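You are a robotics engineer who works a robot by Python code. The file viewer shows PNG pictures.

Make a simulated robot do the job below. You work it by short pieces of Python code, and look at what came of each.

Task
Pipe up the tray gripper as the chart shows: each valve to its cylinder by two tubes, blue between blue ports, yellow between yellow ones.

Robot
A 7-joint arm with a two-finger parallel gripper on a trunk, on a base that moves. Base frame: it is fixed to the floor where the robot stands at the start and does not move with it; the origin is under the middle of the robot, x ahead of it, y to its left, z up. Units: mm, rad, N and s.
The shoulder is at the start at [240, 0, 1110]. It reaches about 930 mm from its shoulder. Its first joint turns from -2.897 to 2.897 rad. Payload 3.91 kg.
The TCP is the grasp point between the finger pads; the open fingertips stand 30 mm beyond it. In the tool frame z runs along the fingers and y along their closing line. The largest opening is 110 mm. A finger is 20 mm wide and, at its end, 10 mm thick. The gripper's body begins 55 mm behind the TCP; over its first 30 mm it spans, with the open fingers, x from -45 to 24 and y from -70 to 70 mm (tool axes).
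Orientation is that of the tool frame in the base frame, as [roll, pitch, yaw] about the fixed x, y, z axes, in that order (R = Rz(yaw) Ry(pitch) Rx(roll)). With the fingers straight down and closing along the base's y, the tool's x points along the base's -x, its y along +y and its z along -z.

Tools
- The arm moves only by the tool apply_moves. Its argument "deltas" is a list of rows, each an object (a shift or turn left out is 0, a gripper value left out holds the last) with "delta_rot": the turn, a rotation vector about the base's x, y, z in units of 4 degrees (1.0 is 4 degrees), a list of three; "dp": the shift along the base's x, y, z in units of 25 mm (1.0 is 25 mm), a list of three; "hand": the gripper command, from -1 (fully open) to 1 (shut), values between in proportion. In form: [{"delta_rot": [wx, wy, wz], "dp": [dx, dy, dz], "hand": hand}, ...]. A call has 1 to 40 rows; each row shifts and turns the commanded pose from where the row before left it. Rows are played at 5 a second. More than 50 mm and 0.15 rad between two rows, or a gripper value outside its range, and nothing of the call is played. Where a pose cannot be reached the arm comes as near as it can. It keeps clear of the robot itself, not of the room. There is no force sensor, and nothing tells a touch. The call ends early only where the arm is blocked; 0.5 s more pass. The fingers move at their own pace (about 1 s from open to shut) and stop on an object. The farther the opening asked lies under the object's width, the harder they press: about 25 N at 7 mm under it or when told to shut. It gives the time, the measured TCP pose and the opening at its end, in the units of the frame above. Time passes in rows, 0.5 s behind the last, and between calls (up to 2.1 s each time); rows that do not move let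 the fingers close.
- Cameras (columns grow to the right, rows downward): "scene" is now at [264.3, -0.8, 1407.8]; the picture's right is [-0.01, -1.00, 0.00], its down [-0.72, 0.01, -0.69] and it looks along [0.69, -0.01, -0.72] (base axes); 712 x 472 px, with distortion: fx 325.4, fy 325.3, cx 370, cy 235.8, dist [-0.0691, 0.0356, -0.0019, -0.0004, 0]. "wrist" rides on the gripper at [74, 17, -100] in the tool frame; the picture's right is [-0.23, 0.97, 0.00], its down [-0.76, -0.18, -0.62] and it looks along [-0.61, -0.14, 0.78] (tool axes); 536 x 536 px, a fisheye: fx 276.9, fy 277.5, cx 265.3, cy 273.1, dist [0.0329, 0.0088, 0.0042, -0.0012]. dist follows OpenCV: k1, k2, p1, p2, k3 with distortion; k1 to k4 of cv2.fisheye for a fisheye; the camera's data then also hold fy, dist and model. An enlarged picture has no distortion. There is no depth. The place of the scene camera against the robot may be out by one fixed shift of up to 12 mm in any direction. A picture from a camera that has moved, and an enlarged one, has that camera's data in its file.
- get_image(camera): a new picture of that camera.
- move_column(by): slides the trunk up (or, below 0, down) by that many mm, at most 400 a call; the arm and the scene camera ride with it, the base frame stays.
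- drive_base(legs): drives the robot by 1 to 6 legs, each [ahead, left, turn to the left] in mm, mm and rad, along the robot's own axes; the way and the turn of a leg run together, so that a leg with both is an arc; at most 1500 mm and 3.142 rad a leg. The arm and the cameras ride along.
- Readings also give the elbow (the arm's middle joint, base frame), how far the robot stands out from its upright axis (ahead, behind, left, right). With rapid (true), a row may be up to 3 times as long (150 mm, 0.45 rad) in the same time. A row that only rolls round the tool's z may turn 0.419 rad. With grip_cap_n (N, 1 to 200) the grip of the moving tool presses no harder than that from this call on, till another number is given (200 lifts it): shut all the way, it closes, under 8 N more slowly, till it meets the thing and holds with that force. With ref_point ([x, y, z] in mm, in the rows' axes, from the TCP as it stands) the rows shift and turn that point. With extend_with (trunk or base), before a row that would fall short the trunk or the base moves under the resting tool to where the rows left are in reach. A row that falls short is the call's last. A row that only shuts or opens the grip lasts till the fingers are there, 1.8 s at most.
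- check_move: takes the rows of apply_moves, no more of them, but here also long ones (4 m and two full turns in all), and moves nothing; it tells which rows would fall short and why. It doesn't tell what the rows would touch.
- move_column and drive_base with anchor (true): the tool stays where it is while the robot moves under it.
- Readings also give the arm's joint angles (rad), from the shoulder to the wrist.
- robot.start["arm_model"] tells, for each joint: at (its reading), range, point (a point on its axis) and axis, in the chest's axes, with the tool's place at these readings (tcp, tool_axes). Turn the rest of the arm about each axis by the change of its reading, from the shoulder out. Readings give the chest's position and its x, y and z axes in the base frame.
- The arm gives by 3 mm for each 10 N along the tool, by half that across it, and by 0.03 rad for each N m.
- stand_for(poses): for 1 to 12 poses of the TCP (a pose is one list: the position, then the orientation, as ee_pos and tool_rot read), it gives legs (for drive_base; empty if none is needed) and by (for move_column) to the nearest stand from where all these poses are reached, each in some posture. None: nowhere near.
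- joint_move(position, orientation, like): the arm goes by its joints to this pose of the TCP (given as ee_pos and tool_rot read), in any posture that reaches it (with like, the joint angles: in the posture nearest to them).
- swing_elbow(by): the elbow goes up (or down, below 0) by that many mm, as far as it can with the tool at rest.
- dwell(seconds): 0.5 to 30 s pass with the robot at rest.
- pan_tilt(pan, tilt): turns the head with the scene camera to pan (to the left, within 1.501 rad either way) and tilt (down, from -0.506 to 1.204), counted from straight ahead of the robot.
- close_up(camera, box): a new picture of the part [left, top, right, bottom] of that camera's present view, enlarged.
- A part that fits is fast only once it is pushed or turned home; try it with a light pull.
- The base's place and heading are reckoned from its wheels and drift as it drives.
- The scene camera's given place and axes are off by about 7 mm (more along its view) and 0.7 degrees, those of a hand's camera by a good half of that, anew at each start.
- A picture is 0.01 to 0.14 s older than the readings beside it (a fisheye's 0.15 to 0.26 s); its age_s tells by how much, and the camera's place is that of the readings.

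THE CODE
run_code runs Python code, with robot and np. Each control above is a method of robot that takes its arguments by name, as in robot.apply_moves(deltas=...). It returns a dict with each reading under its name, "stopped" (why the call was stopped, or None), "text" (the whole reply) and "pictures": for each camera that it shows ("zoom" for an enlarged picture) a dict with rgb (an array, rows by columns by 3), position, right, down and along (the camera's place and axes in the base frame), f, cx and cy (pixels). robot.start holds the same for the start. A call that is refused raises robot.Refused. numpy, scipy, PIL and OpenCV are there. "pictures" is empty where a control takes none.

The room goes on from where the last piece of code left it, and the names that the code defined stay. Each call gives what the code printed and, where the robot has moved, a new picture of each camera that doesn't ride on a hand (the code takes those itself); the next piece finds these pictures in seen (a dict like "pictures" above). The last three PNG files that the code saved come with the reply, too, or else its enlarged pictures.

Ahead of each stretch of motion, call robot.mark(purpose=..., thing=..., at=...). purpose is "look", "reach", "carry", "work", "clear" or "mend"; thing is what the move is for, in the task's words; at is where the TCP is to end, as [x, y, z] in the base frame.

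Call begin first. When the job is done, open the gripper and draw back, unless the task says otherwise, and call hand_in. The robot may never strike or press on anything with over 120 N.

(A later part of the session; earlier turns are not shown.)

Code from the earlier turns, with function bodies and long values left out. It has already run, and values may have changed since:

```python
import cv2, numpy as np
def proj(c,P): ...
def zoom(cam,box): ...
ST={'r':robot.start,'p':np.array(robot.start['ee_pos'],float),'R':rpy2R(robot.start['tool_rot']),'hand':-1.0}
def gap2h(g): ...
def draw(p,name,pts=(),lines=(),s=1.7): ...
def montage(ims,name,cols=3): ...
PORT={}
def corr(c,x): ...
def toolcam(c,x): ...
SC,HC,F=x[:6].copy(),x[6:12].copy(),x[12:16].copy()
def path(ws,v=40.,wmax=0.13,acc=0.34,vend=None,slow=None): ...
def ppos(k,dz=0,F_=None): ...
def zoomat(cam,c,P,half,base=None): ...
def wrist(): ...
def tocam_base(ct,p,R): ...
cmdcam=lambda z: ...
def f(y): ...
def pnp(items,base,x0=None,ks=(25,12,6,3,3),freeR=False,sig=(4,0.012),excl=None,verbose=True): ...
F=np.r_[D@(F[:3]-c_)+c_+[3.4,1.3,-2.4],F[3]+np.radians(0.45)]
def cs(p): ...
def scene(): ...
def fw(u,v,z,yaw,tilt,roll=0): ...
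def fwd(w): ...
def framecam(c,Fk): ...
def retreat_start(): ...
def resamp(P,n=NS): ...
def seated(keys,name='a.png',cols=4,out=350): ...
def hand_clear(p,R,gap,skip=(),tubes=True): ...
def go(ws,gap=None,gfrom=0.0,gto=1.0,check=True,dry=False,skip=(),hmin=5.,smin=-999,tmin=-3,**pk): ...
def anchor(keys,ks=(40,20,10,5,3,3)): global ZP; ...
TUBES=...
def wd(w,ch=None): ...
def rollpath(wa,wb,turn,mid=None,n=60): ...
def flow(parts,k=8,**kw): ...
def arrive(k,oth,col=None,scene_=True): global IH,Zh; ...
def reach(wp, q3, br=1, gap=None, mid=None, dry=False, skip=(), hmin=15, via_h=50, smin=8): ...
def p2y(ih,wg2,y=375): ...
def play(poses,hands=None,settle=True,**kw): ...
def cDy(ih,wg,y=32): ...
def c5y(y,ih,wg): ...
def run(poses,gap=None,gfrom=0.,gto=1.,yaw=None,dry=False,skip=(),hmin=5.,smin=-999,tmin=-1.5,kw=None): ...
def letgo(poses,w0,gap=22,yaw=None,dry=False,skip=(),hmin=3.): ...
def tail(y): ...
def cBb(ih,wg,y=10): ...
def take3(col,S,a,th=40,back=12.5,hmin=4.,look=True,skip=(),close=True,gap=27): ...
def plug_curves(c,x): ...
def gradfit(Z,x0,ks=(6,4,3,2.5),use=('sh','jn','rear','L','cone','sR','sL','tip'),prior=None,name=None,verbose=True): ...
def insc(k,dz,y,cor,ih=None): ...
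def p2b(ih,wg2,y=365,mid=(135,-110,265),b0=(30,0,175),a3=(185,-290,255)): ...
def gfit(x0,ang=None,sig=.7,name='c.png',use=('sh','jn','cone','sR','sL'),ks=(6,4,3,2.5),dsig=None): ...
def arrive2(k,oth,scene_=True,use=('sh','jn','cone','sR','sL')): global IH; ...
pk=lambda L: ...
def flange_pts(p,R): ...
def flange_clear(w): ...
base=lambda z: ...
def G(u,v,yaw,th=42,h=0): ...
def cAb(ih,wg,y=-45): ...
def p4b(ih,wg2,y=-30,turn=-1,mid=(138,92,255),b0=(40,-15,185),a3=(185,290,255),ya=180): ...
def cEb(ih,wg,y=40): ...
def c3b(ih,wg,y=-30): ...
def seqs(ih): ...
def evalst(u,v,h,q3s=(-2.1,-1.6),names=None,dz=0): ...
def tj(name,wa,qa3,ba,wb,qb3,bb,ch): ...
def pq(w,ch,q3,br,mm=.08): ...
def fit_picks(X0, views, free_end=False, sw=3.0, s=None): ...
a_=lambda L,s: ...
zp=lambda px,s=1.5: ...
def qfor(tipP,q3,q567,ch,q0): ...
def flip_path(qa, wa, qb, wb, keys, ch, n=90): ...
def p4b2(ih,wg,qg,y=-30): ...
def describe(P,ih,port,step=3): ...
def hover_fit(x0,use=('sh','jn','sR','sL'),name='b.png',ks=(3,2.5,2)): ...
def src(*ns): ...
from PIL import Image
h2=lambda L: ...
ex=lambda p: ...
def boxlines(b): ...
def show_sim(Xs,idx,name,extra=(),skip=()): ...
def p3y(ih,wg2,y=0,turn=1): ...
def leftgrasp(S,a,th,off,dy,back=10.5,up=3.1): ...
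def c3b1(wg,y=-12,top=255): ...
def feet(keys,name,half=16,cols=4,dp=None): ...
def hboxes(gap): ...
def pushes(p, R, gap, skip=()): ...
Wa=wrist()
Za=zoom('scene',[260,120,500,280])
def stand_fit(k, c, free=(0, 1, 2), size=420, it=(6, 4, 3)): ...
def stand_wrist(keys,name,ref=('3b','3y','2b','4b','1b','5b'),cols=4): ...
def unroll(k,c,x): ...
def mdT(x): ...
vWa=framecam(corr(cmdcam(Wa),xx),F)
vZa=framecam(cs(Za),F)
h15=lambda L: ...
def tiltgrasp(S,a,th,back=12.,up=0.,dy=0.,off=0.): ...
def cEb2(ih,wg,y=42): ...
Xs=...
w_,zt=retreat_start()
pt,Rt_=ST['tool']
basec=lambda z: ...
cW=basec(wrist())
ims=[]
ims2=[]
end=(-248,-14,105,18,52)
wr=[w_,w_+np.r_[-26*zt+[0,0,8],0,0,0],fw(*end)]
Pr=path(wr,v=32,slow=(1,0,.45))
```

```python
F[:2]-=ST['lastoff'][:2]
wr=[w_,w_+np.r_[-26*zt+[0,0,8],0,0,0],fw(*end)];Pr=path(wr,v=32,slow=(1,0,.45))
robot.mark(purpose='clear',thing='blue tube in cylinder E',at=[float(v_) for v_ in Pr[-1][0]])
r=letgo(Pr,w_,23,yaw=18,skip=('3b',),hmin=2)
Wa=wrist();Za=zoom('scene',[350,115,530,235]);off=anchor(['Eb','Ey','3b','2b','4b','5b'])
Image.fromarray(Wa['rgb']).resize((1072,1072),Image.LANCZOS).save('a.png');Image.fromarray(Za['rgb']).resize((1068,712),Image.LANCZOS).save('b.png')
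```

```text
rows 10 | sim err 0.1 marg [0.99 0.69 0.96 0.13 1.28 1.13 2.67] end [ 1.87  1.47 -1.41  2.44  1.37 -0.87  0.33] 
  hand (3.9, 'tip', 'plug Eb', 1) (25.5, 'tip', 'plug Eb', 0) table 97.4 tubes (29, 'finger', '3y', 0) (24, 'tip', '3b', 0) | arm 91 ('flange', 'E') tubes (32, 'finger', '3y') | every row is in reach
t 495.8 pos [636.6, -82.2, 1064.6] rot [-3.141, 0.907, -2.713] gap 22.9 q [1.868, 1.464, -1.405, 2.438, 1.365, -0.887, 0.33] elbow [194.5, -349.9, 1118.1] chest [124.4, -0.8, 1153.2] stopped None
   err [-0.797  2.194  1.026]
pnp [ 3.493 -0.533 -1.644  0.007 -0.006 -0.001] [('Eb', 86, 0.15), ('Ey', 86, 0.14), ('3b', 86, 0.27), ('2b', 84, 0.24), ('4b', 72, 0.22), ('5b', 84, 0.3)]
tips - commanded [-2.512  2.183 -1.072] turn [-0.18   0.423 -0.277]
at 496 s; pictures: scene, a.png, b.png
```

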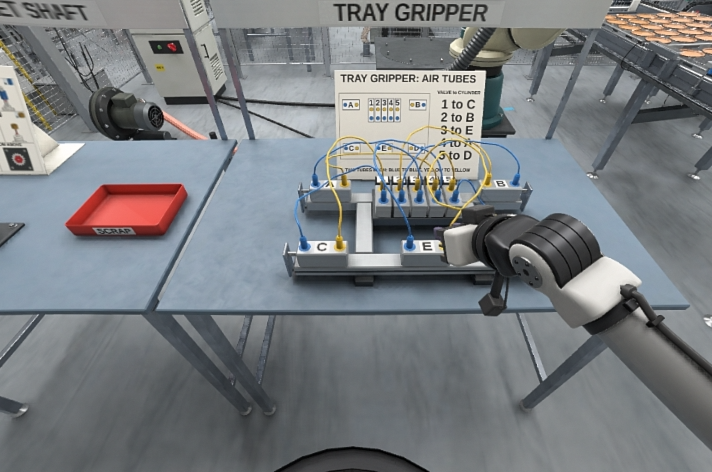

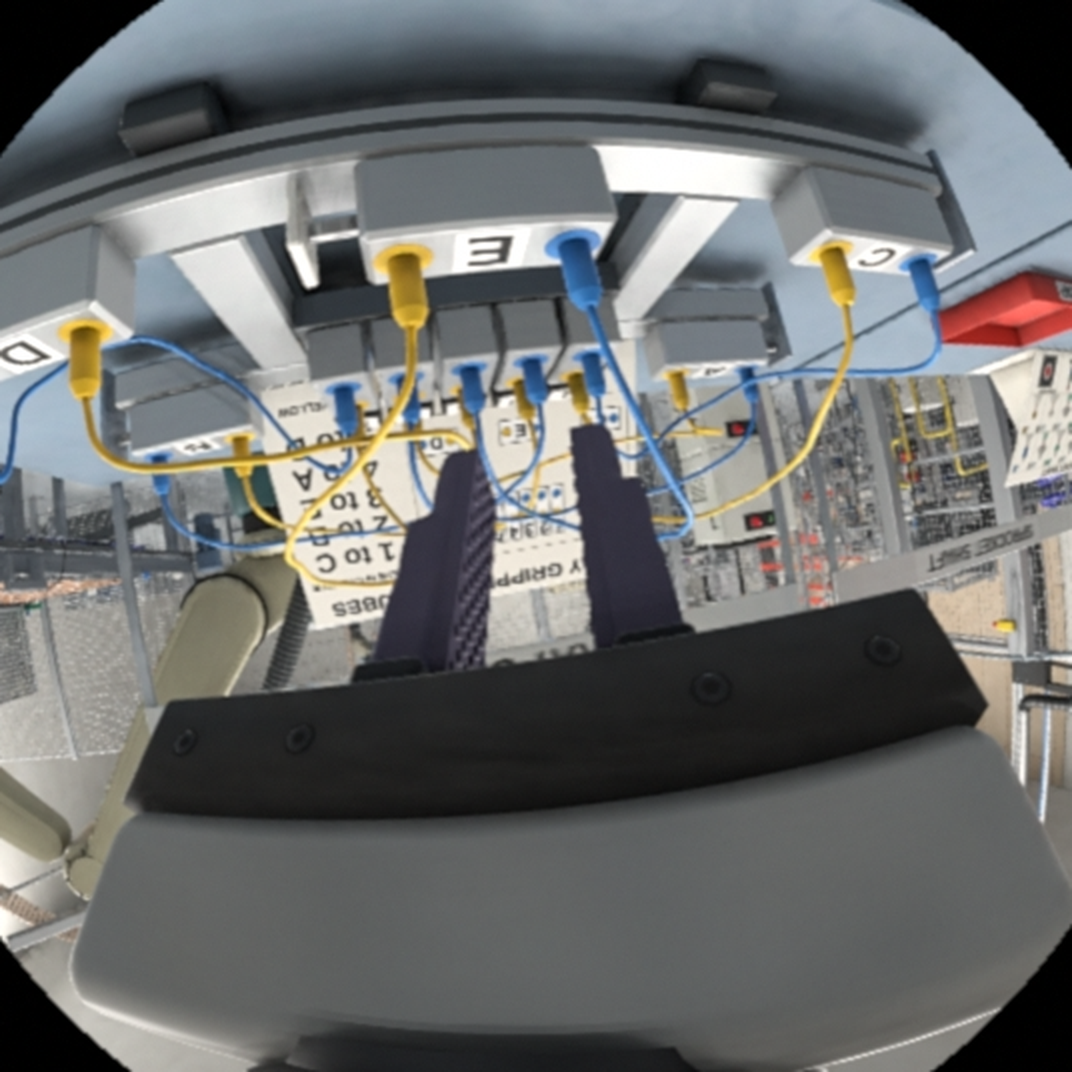

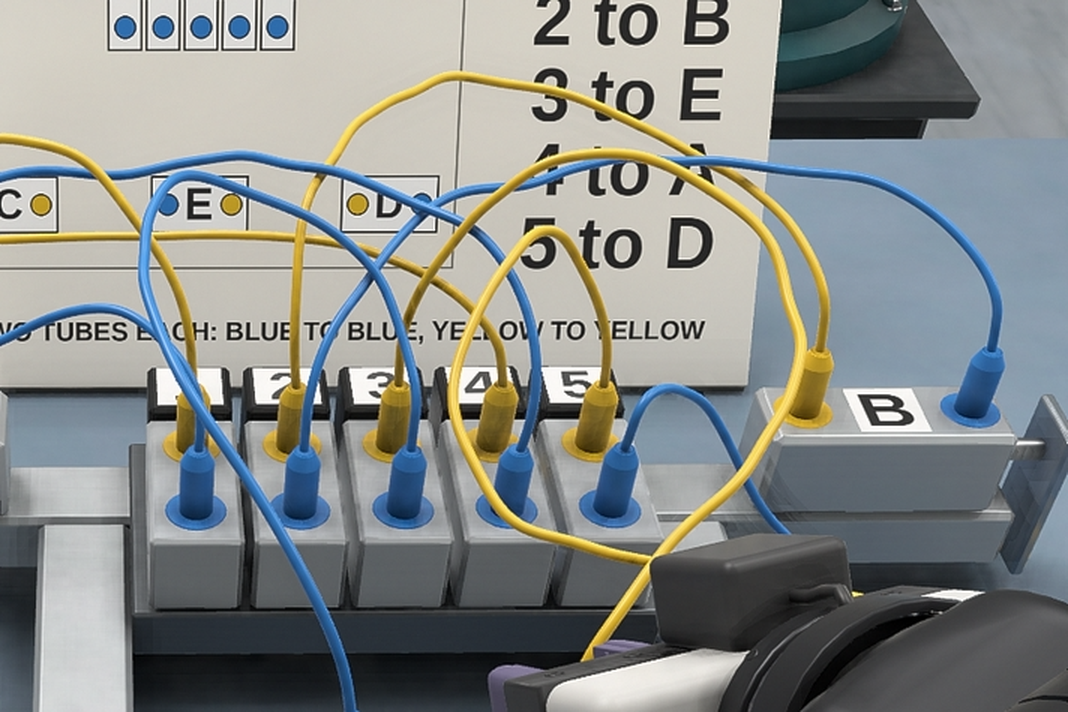

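```python
c0=cs(scene());ims=[];res={}
for k in('1y','2y','3y','4y','5y','1b','2b','3b','4b','5b','Ab','Ay','By','Bb','Cb','Cy','Eb'):
    Z=zoomat('scene',c0,ppos(k,13),39);c=cs(Z)
    try: c=pnp([(k,Z)],cs,ks=(14,8,4,3),sig=(3,0.0005),verbose=False)[1][0]
    except Exception as e: pass
    x,I=stand_fit(k,c,size=266,it=(5,3,2.5));ims.append(I);res[k]=(round(x[0],2),round(np.degrees(x[2]),1))
print({k:(float(a_),float(b_)) for k,(a_,b_) in res.items()});montage(ims,'a.png',6)
W477=vWa;Z477=vZa
cW=cmdcam(Wa);it=[(kk,zoomat('wrist',cW,ppos(kk),45)) for kk in ('Eb','Ey','3b','2b','4b','5b')];xx,_,_=pnp(it,cmdcam,ks=(30,15,8,4,3),verbose=False)
vW=framecam(corr(cW,xx),F);vZ=framecam(cs(Za),F)
X3=fit_picks(np.array(TUBES['3y']),[(vW,h2([(413,330),(408,380),(385,430),(340,480),(300,525),(290,555),(310,580),(380,588)])),(W477,h2([(143,245),(146,340),(165,430),(188,500),(200,550),(250,597),(330,620),(388,623)])+h2([(500,607),(545,555),(568,500)])+h2([(572,425),(565,392)])),(vZ,h15([(590,655),(640,580),(700,515),(760,450),(798,370),(785,280),(735,200),(650,158),(570,158),(495,195),(440,260),(405,325),(399,380)]))],sw=5)
X5=fit_picks(np.array(TUBES['5y']),[(vW,h2([(86,400),(95,445),(130,467),(220,464),(320,450),(400,438),(450,435),(470,448)])+h2([(362,450),(380,495),(405,530)])),(W477,h2([(0,510),(70,495),(150,465),(250,428),(340,406),(400,412),(460,440),(505,475),(517,520),(505,565)])+h2([(412,440),(420,475),(438,505)])),(vZ,h15([(645,558),(570,540),(510,515),(470,460),(453,395),(470,325),(505,262),(538,231),(575,255),(602,320),(605,380)]))],sw=5)
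X4=fit_picks(np.array(TUBES['4b']),[(vW,h2([(412,425),(413,465),(428,505)])+h2([(650,495),(710,465),(745,430),(752,400)])),(W477,h2([(438,395),(440,440),(447,460)])+h2([(520,523),(565,525)])+h2([(645,524),(720,510),(800,485),(900,470),(980,435),(1035,385),(1045,310)])),(vZ,h15([(523,450),(535,390),(528,310),(495,250),(440,215),(360,180),(250,157),(160,168),(80,172),(0,175)]))],sw=8)
TUBES['3y'],TUBES['5y'],TUBES['4b']=X3,X5,X4
XL=fit_picks(np.array(TUBES['3b']),[(vW,h2([(592,310),(615,375),(655,445),(685,500),(688,525),(660,538)])+h2([(580,528),(530,510),(492,475),(477,420)])),(vZ,h15([(350,710),(335,640),(295,555),(235,455),(180,365),(147,285),(152,215),(185,176),(250,195),(330,232),(385,285),(412,370),(412,445)]))],sw=5);TUBES['3b']=XL
for k in('3y','5y','4b','3b'): print(k,np.round(resamp(TUBES[k],14)).astype(int).tolist())
draw(vZ,'b.png',lines=[proj(vZ,np.array(X)) for X in TUBES.values()],s=1.5)
```

```text
{'1y': (0.14, -0.8), '2y': (0.38, -0.7), '3y': (0.67, 0.2), '4y': (0.73, 1.6), '5y': (0.33, 0.3), '1b': (0.78, -0.4), '2b': (0.32, -0.4), '3b': (0.34, -0.2), '4b': (0.61, 0.4), '5b': (0.87, -0.3), 'Ab': (0.28, 0.7), 'Ay': (0.19, -1.0), 'By': (0.68, -0.2), 'Bb': (0.45, -0.9), 'Cb': (0.48, 0.6), 'Cy': (0.49, 1.4), 'Eb': (0.31, -1.4)}
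3y [[-189, -36, 30], [-179, -44, 57], [-160, -62, 72], [-141, -84, 81], [-121, -105, 92], [-97, -120, 102], [-68, -124, 111], [-39, -123, 119], [-12, -111, 125], [3, -85, 132], [14, -58, 126], [19, -33, 109], [14, -14, 86], [6, -1, 60], [0, 0, 30]]
5y [[-189, -180, 30], [-187, -171, 58], [-180, -143, 66], [-167, -116, 68], [-155, -88, 66], [-143, -60, 63], [-128, -34, 60], [-105, -14, 65], [-78, -7, 76], [-52, -12, 90], [-29, -26, 104], [-7, -46, 107], [-2, -66, 86], [-6, -78, 59], [0, -84, 30]]
4b [[22, 252, 30], [31, 242, 57], [44, 221, 76], [53, 194, 86], [58, 165, 93], [63, 134, 92], [68, 104, 90], [69, 74, 93], [64, 44, 96], [51, 16, 95], [34, -10, 91], [13, -31, 88], [-14, -43, 79], [-36, -46, 59], [-42, -42, 30]]
3b [[-42, 0, 30], [-28, 0, 57], [-8, 9, 78], [8, 29, 94], [10, 55, 109], [1, 80, 124], [-21, 98, 133], [-50, 105, 132], [-81, 105, 131], [-110, 98, 127], [-137, 86, 120], [-161, 72, 107], [-176, 56, 86], [-183, 43, 59], [-189, 36, 30]]
at 496 s; pictures: a.png, b.png
```

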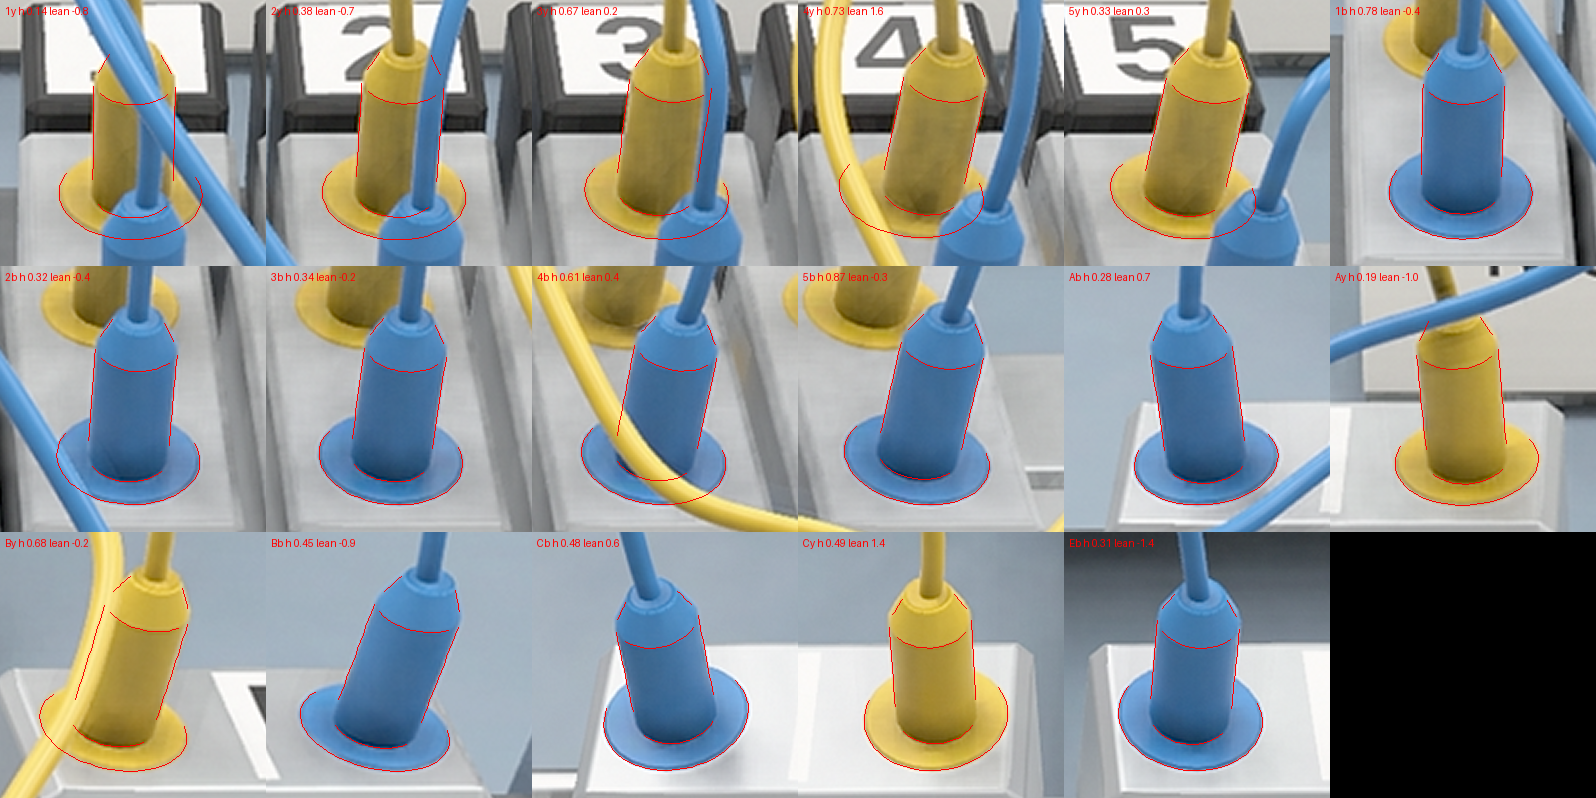

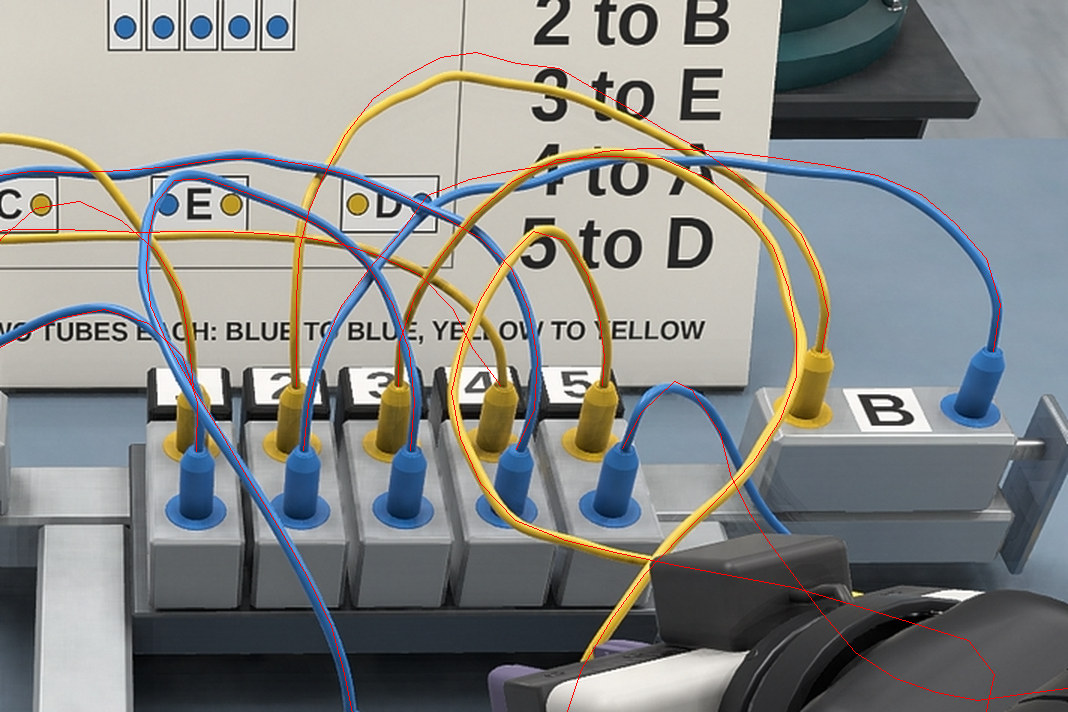

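```python
stand_wrist(['Eb','Ey','Dy','Cy'],'c.png',ref=('Eb','Ey','3b','2b','4b','5b'),cols=4)
ws=[fw(-300,-90,125,14,52),fw(-345,-215,130,5,52)]
Q,P=go(ws,gap=110,gfrom=.25,dry=True,v=40);print(wd(ws[-1]),gap2h(110))
robot.mark(purpose='clear',thing='tray gripper',at=[float(v_) for v_ in P[-1][0]])
r=go(ws,gap=110,gfrom=.25,v=40,smin=10)
Zf=zoom('scene',[270,100,590,313]);Image.fromarray(Zf['rgb']).resize((1424,950),Image.LANCZOS).save('a.png')
Image.fromarray(wrist()['rgb']).rotate(180).resize((1072,1072),Image.LANCZOS).save('b.png')
```

```text
Eb height 0.34 side -0.10 lean -0.9 [ 0.2 -0.1]
Ey height 0.66 side -0.02 lean -0.3 [-0.  -0.2]
Dy height 0.08 side -0.17 lean -0.4 [ 0.3 -0.2]
Cy height 0.10 side 0.14 lean 1.4 [-0.4 -0.1]
rows 9 | sim err 0.1 marg [0.6  0.7  1.17 0.13 1.13 1.02 2.69] end [ 2.26  1.41 -1.3   2.22  1.73 -0.98 -0.16] 
  hand (85.3, 'tip', 'plug Ey', 0) table 189.8 tubes (79, 'tip', '3y', 0) | arm 214 ('flange', 'E') tubes (81, 'finger', '3y') | every row is in reach
384 -1.0
rows 9 | sim err 0.1 marg [0.6  0.7  1.17 0.13 1.13 1.02 2.69] end [ 2.26  1.41 -1.3   2.22  1.73 -0.98 -0.16] 
  hand (85.3, 'tip', 'plug Ey', 0) table 189.8 tubes (79, 'tip', '3y', 0) | arm 214 ('flange', 'E') tubes (81, 'finger', '3y') | every row is in reach
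t 499.0 pos [563.6, -288.5, 1088.7] rot [3.137, 0.91, -2.938] gap 110.0 q [2.035, 0.951, -0.967, 2.217, 1.473, -1.475, -0.15] elbow [146.6, -285.8, 963.0] chest [124.2, -1.0, 1153.2] stopped None
   err [1.099 1.631 0.126] [ 0.186 -0.104  0.266]
at 499 s; pictures: scene, c.png, a.png, b.png
```

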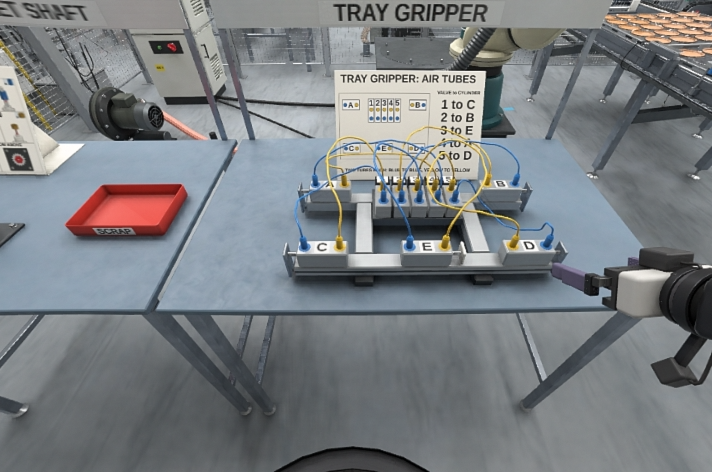

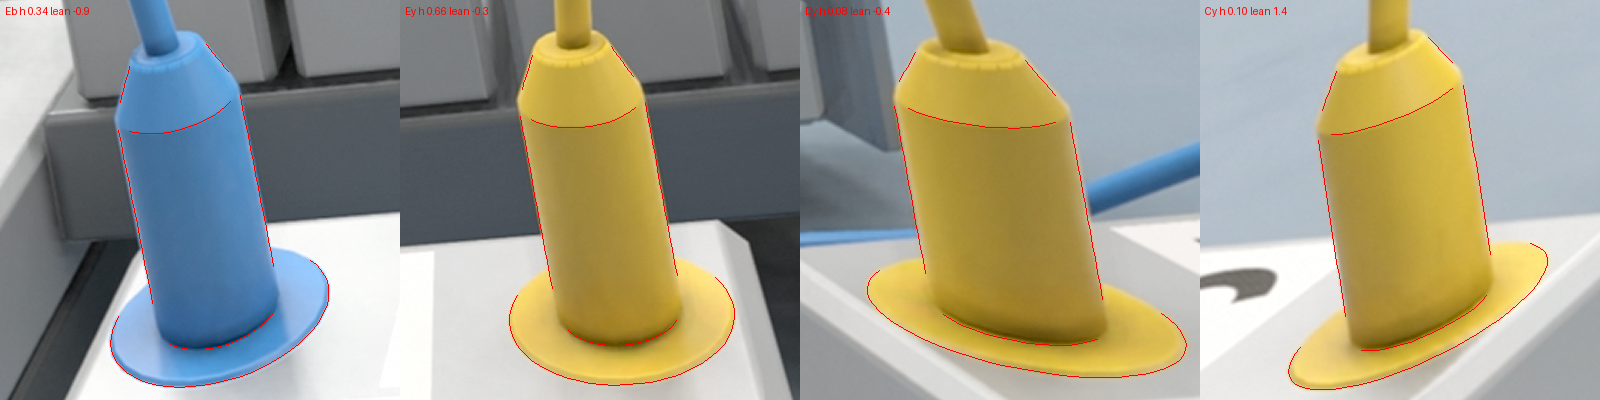

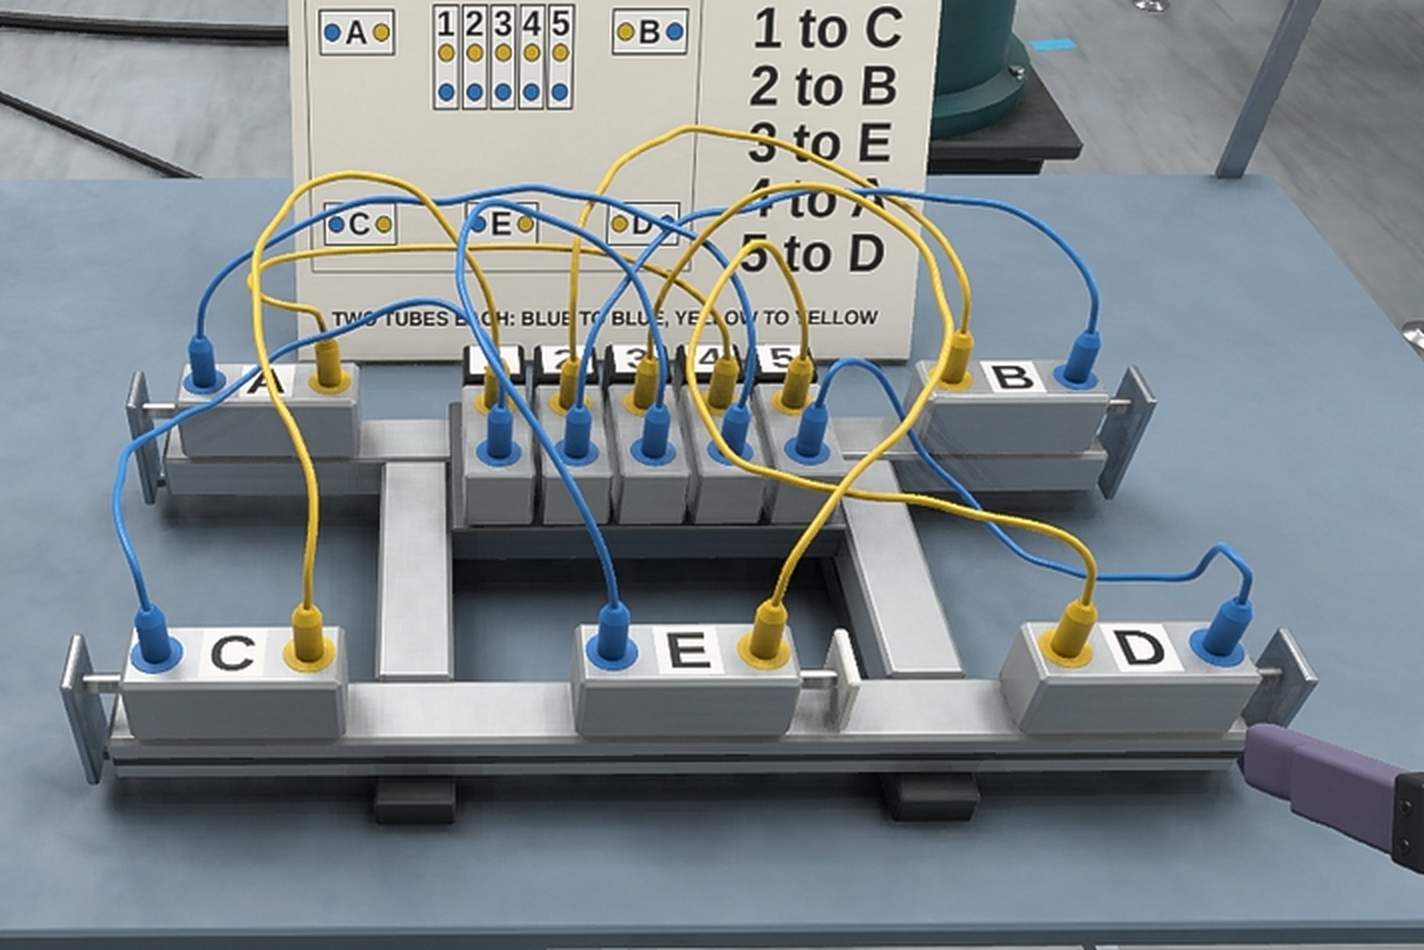

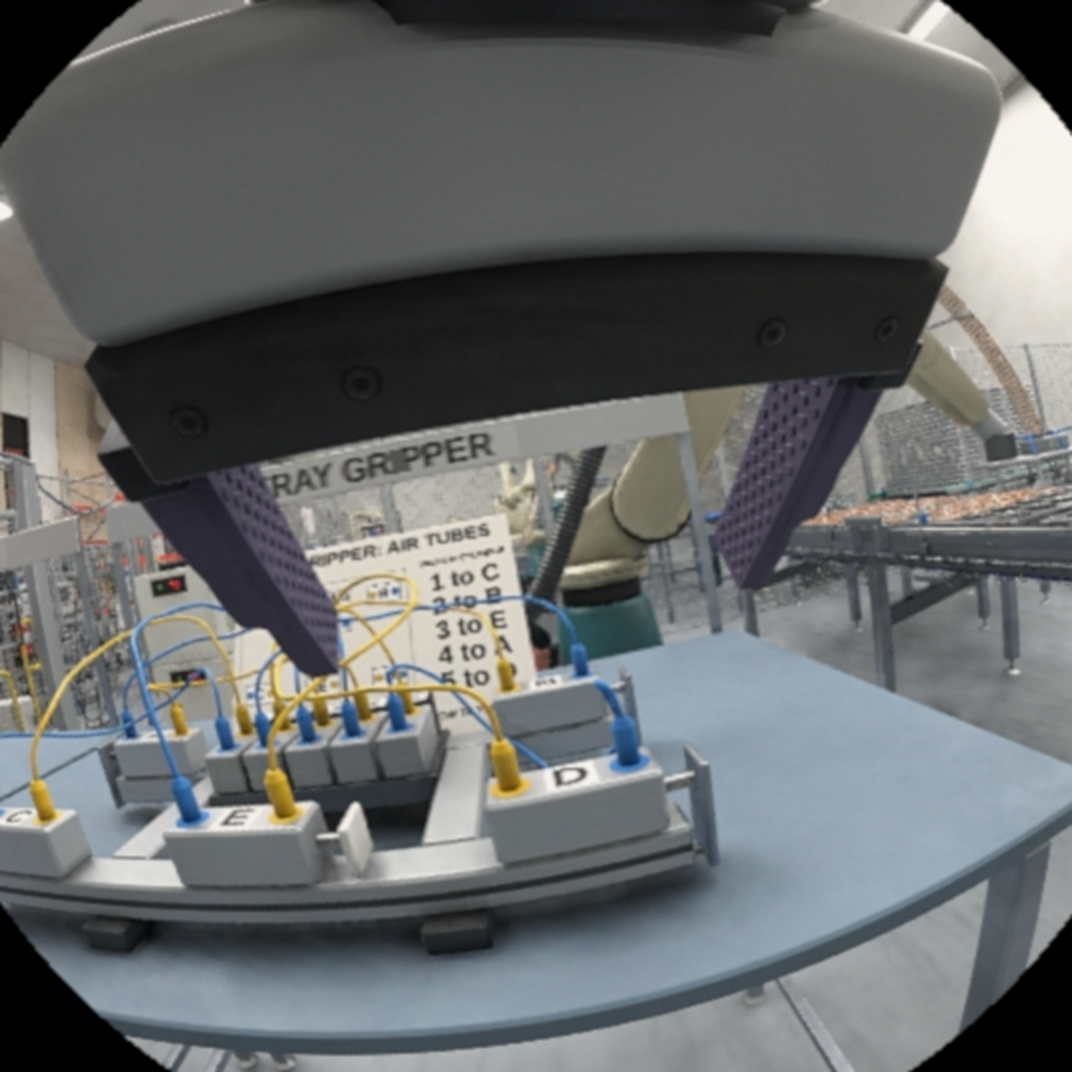

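```python
stand_wrist(['Db','Dy','Bb','By','4y','5y','5b','Ey'],'a.png',ref=('Dy','Db','Ey','Eb'),cols=4)
seated(['1b','1y','2b','2y','3b','3y','4b','4y','5b','5y','Cb','Cy','Bb','By','Eb','Ey','Ab','Ay','Db','Dy'],'b.png',cols=5,out=290)
print(ST['r']['finger_gap'],hand_clear(ST['p'],ST['R'],110))
```

```text
Db height 0.55 side -0.23 lean -0.4 [-0.1 -0.5]
Dy height 0.23 side 0.03 lean -0.2 [-0.2 -0.4]
Bb height 0.30 side -0.01 lean -0.6 [ 0.2 -0.1]
By height 0.34 side 0.13 lean -0.5 [ 0.1 -0.3]
4y height 0.70 side 0.46 lean -0.5 [ 0.2 -0.5]
5y height 0.33 side 0.44 lean -1.3 [ 0.4 -0.5]
5b height 0.41 side 0.16 lean 1.2 [ 0.3 -0.4]
Ey height 0.58 side -0.01 lean 0.1 [-0.2 -0.3]
110.0 ((175.7, 'tip', 'plug Db'), 223.0, (172, 'tip', '5b'))
at 499 s; pictures: a.png, b.png
```

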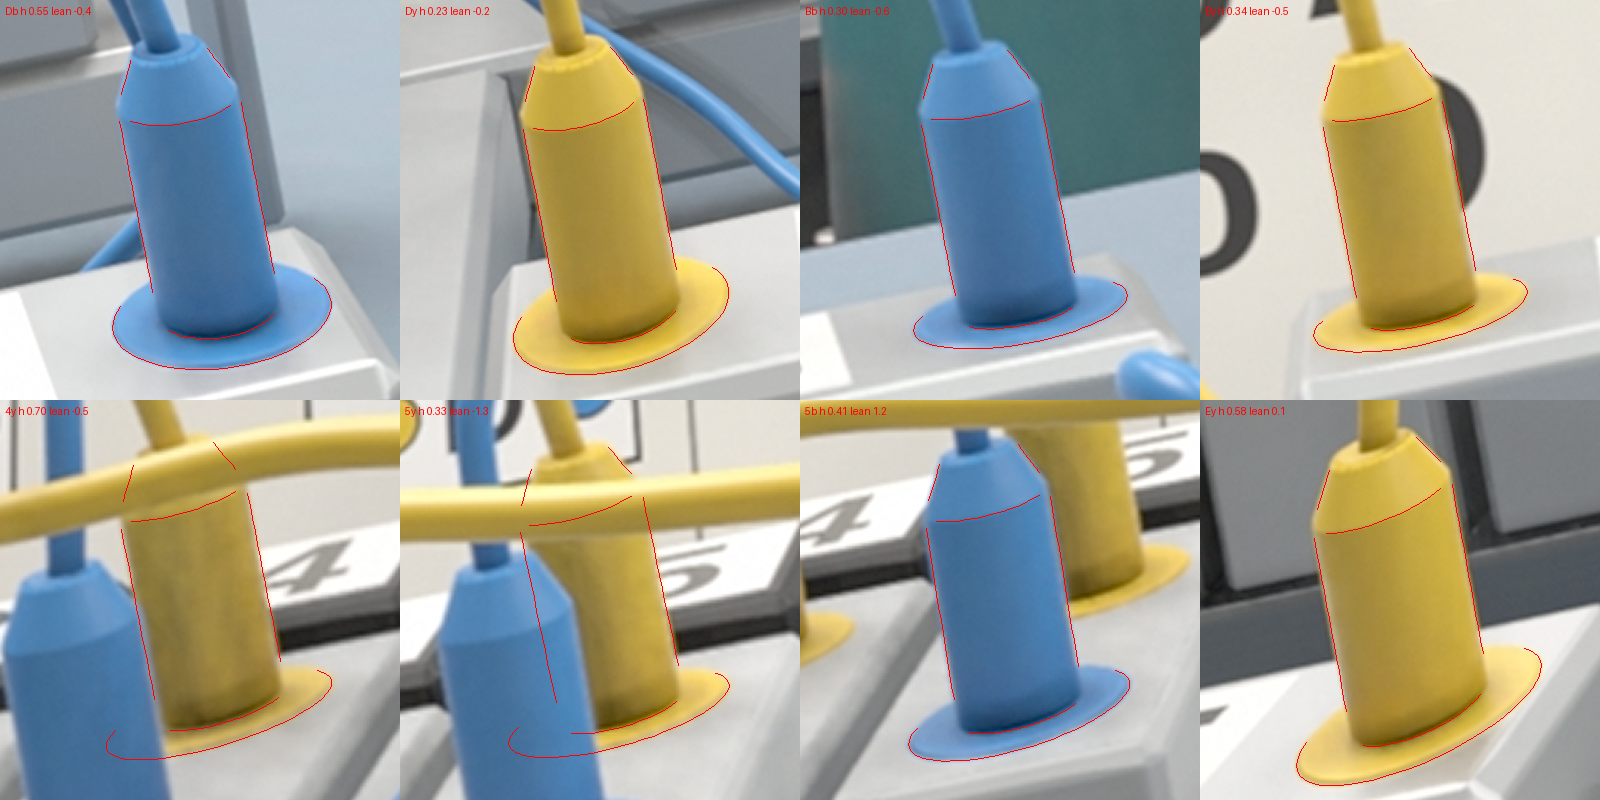

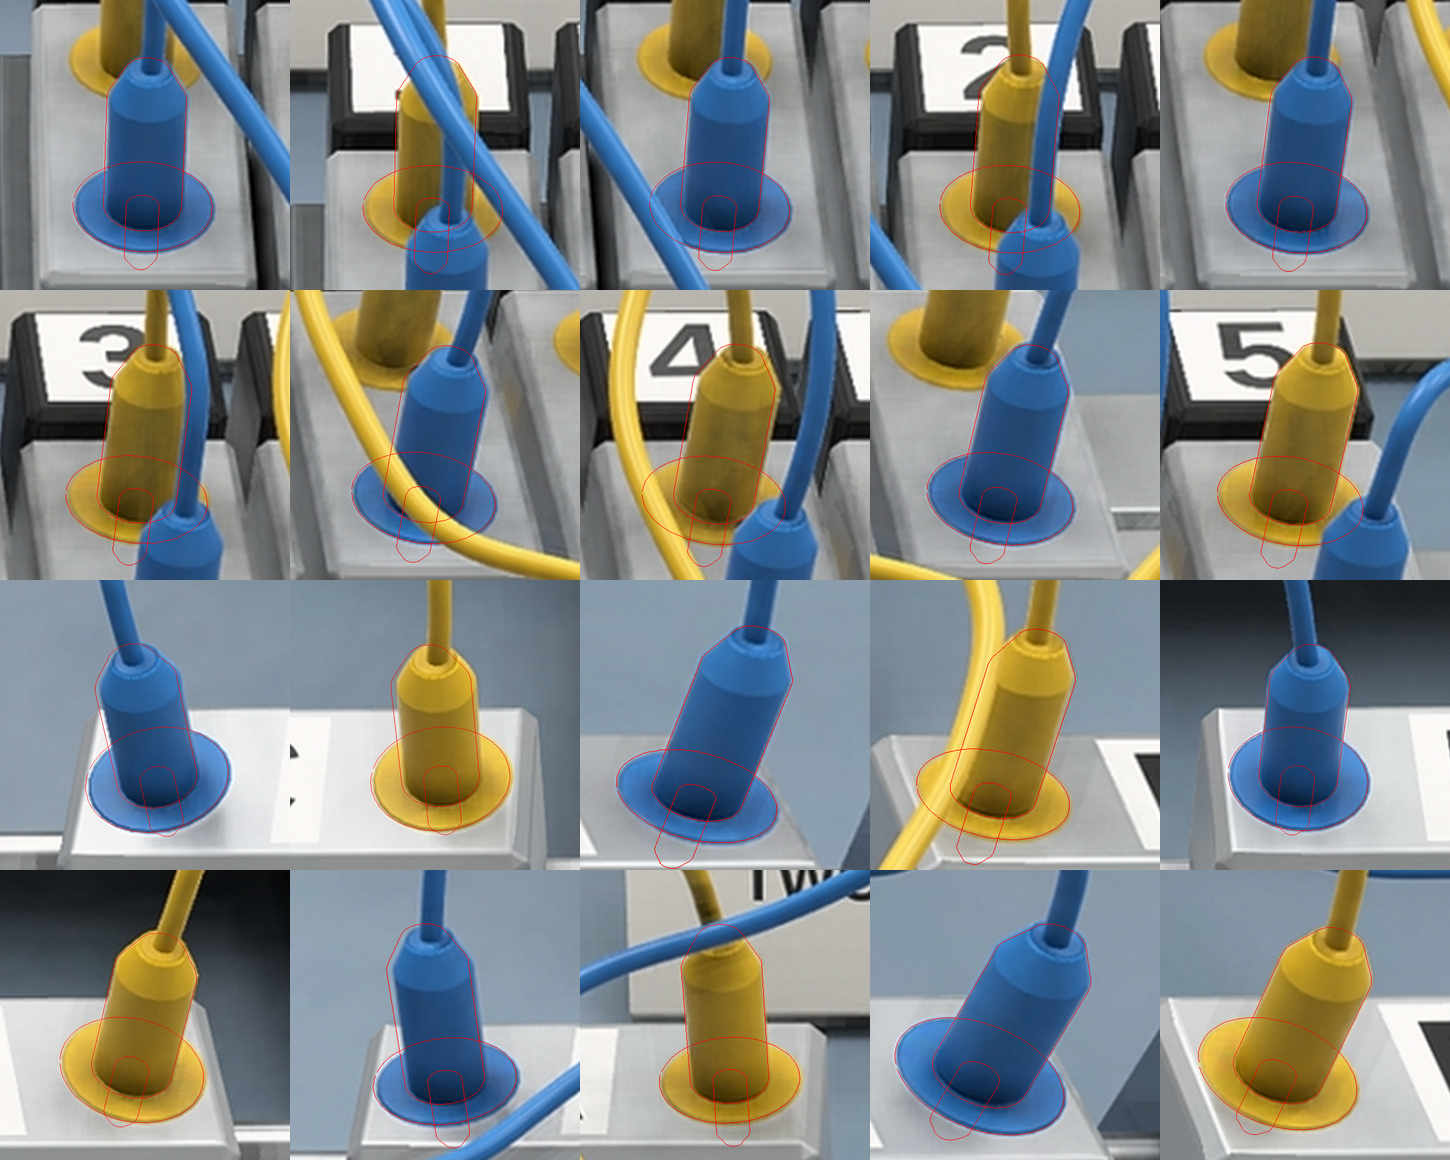

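Request:
hand_in()

```text
Handed in.
```

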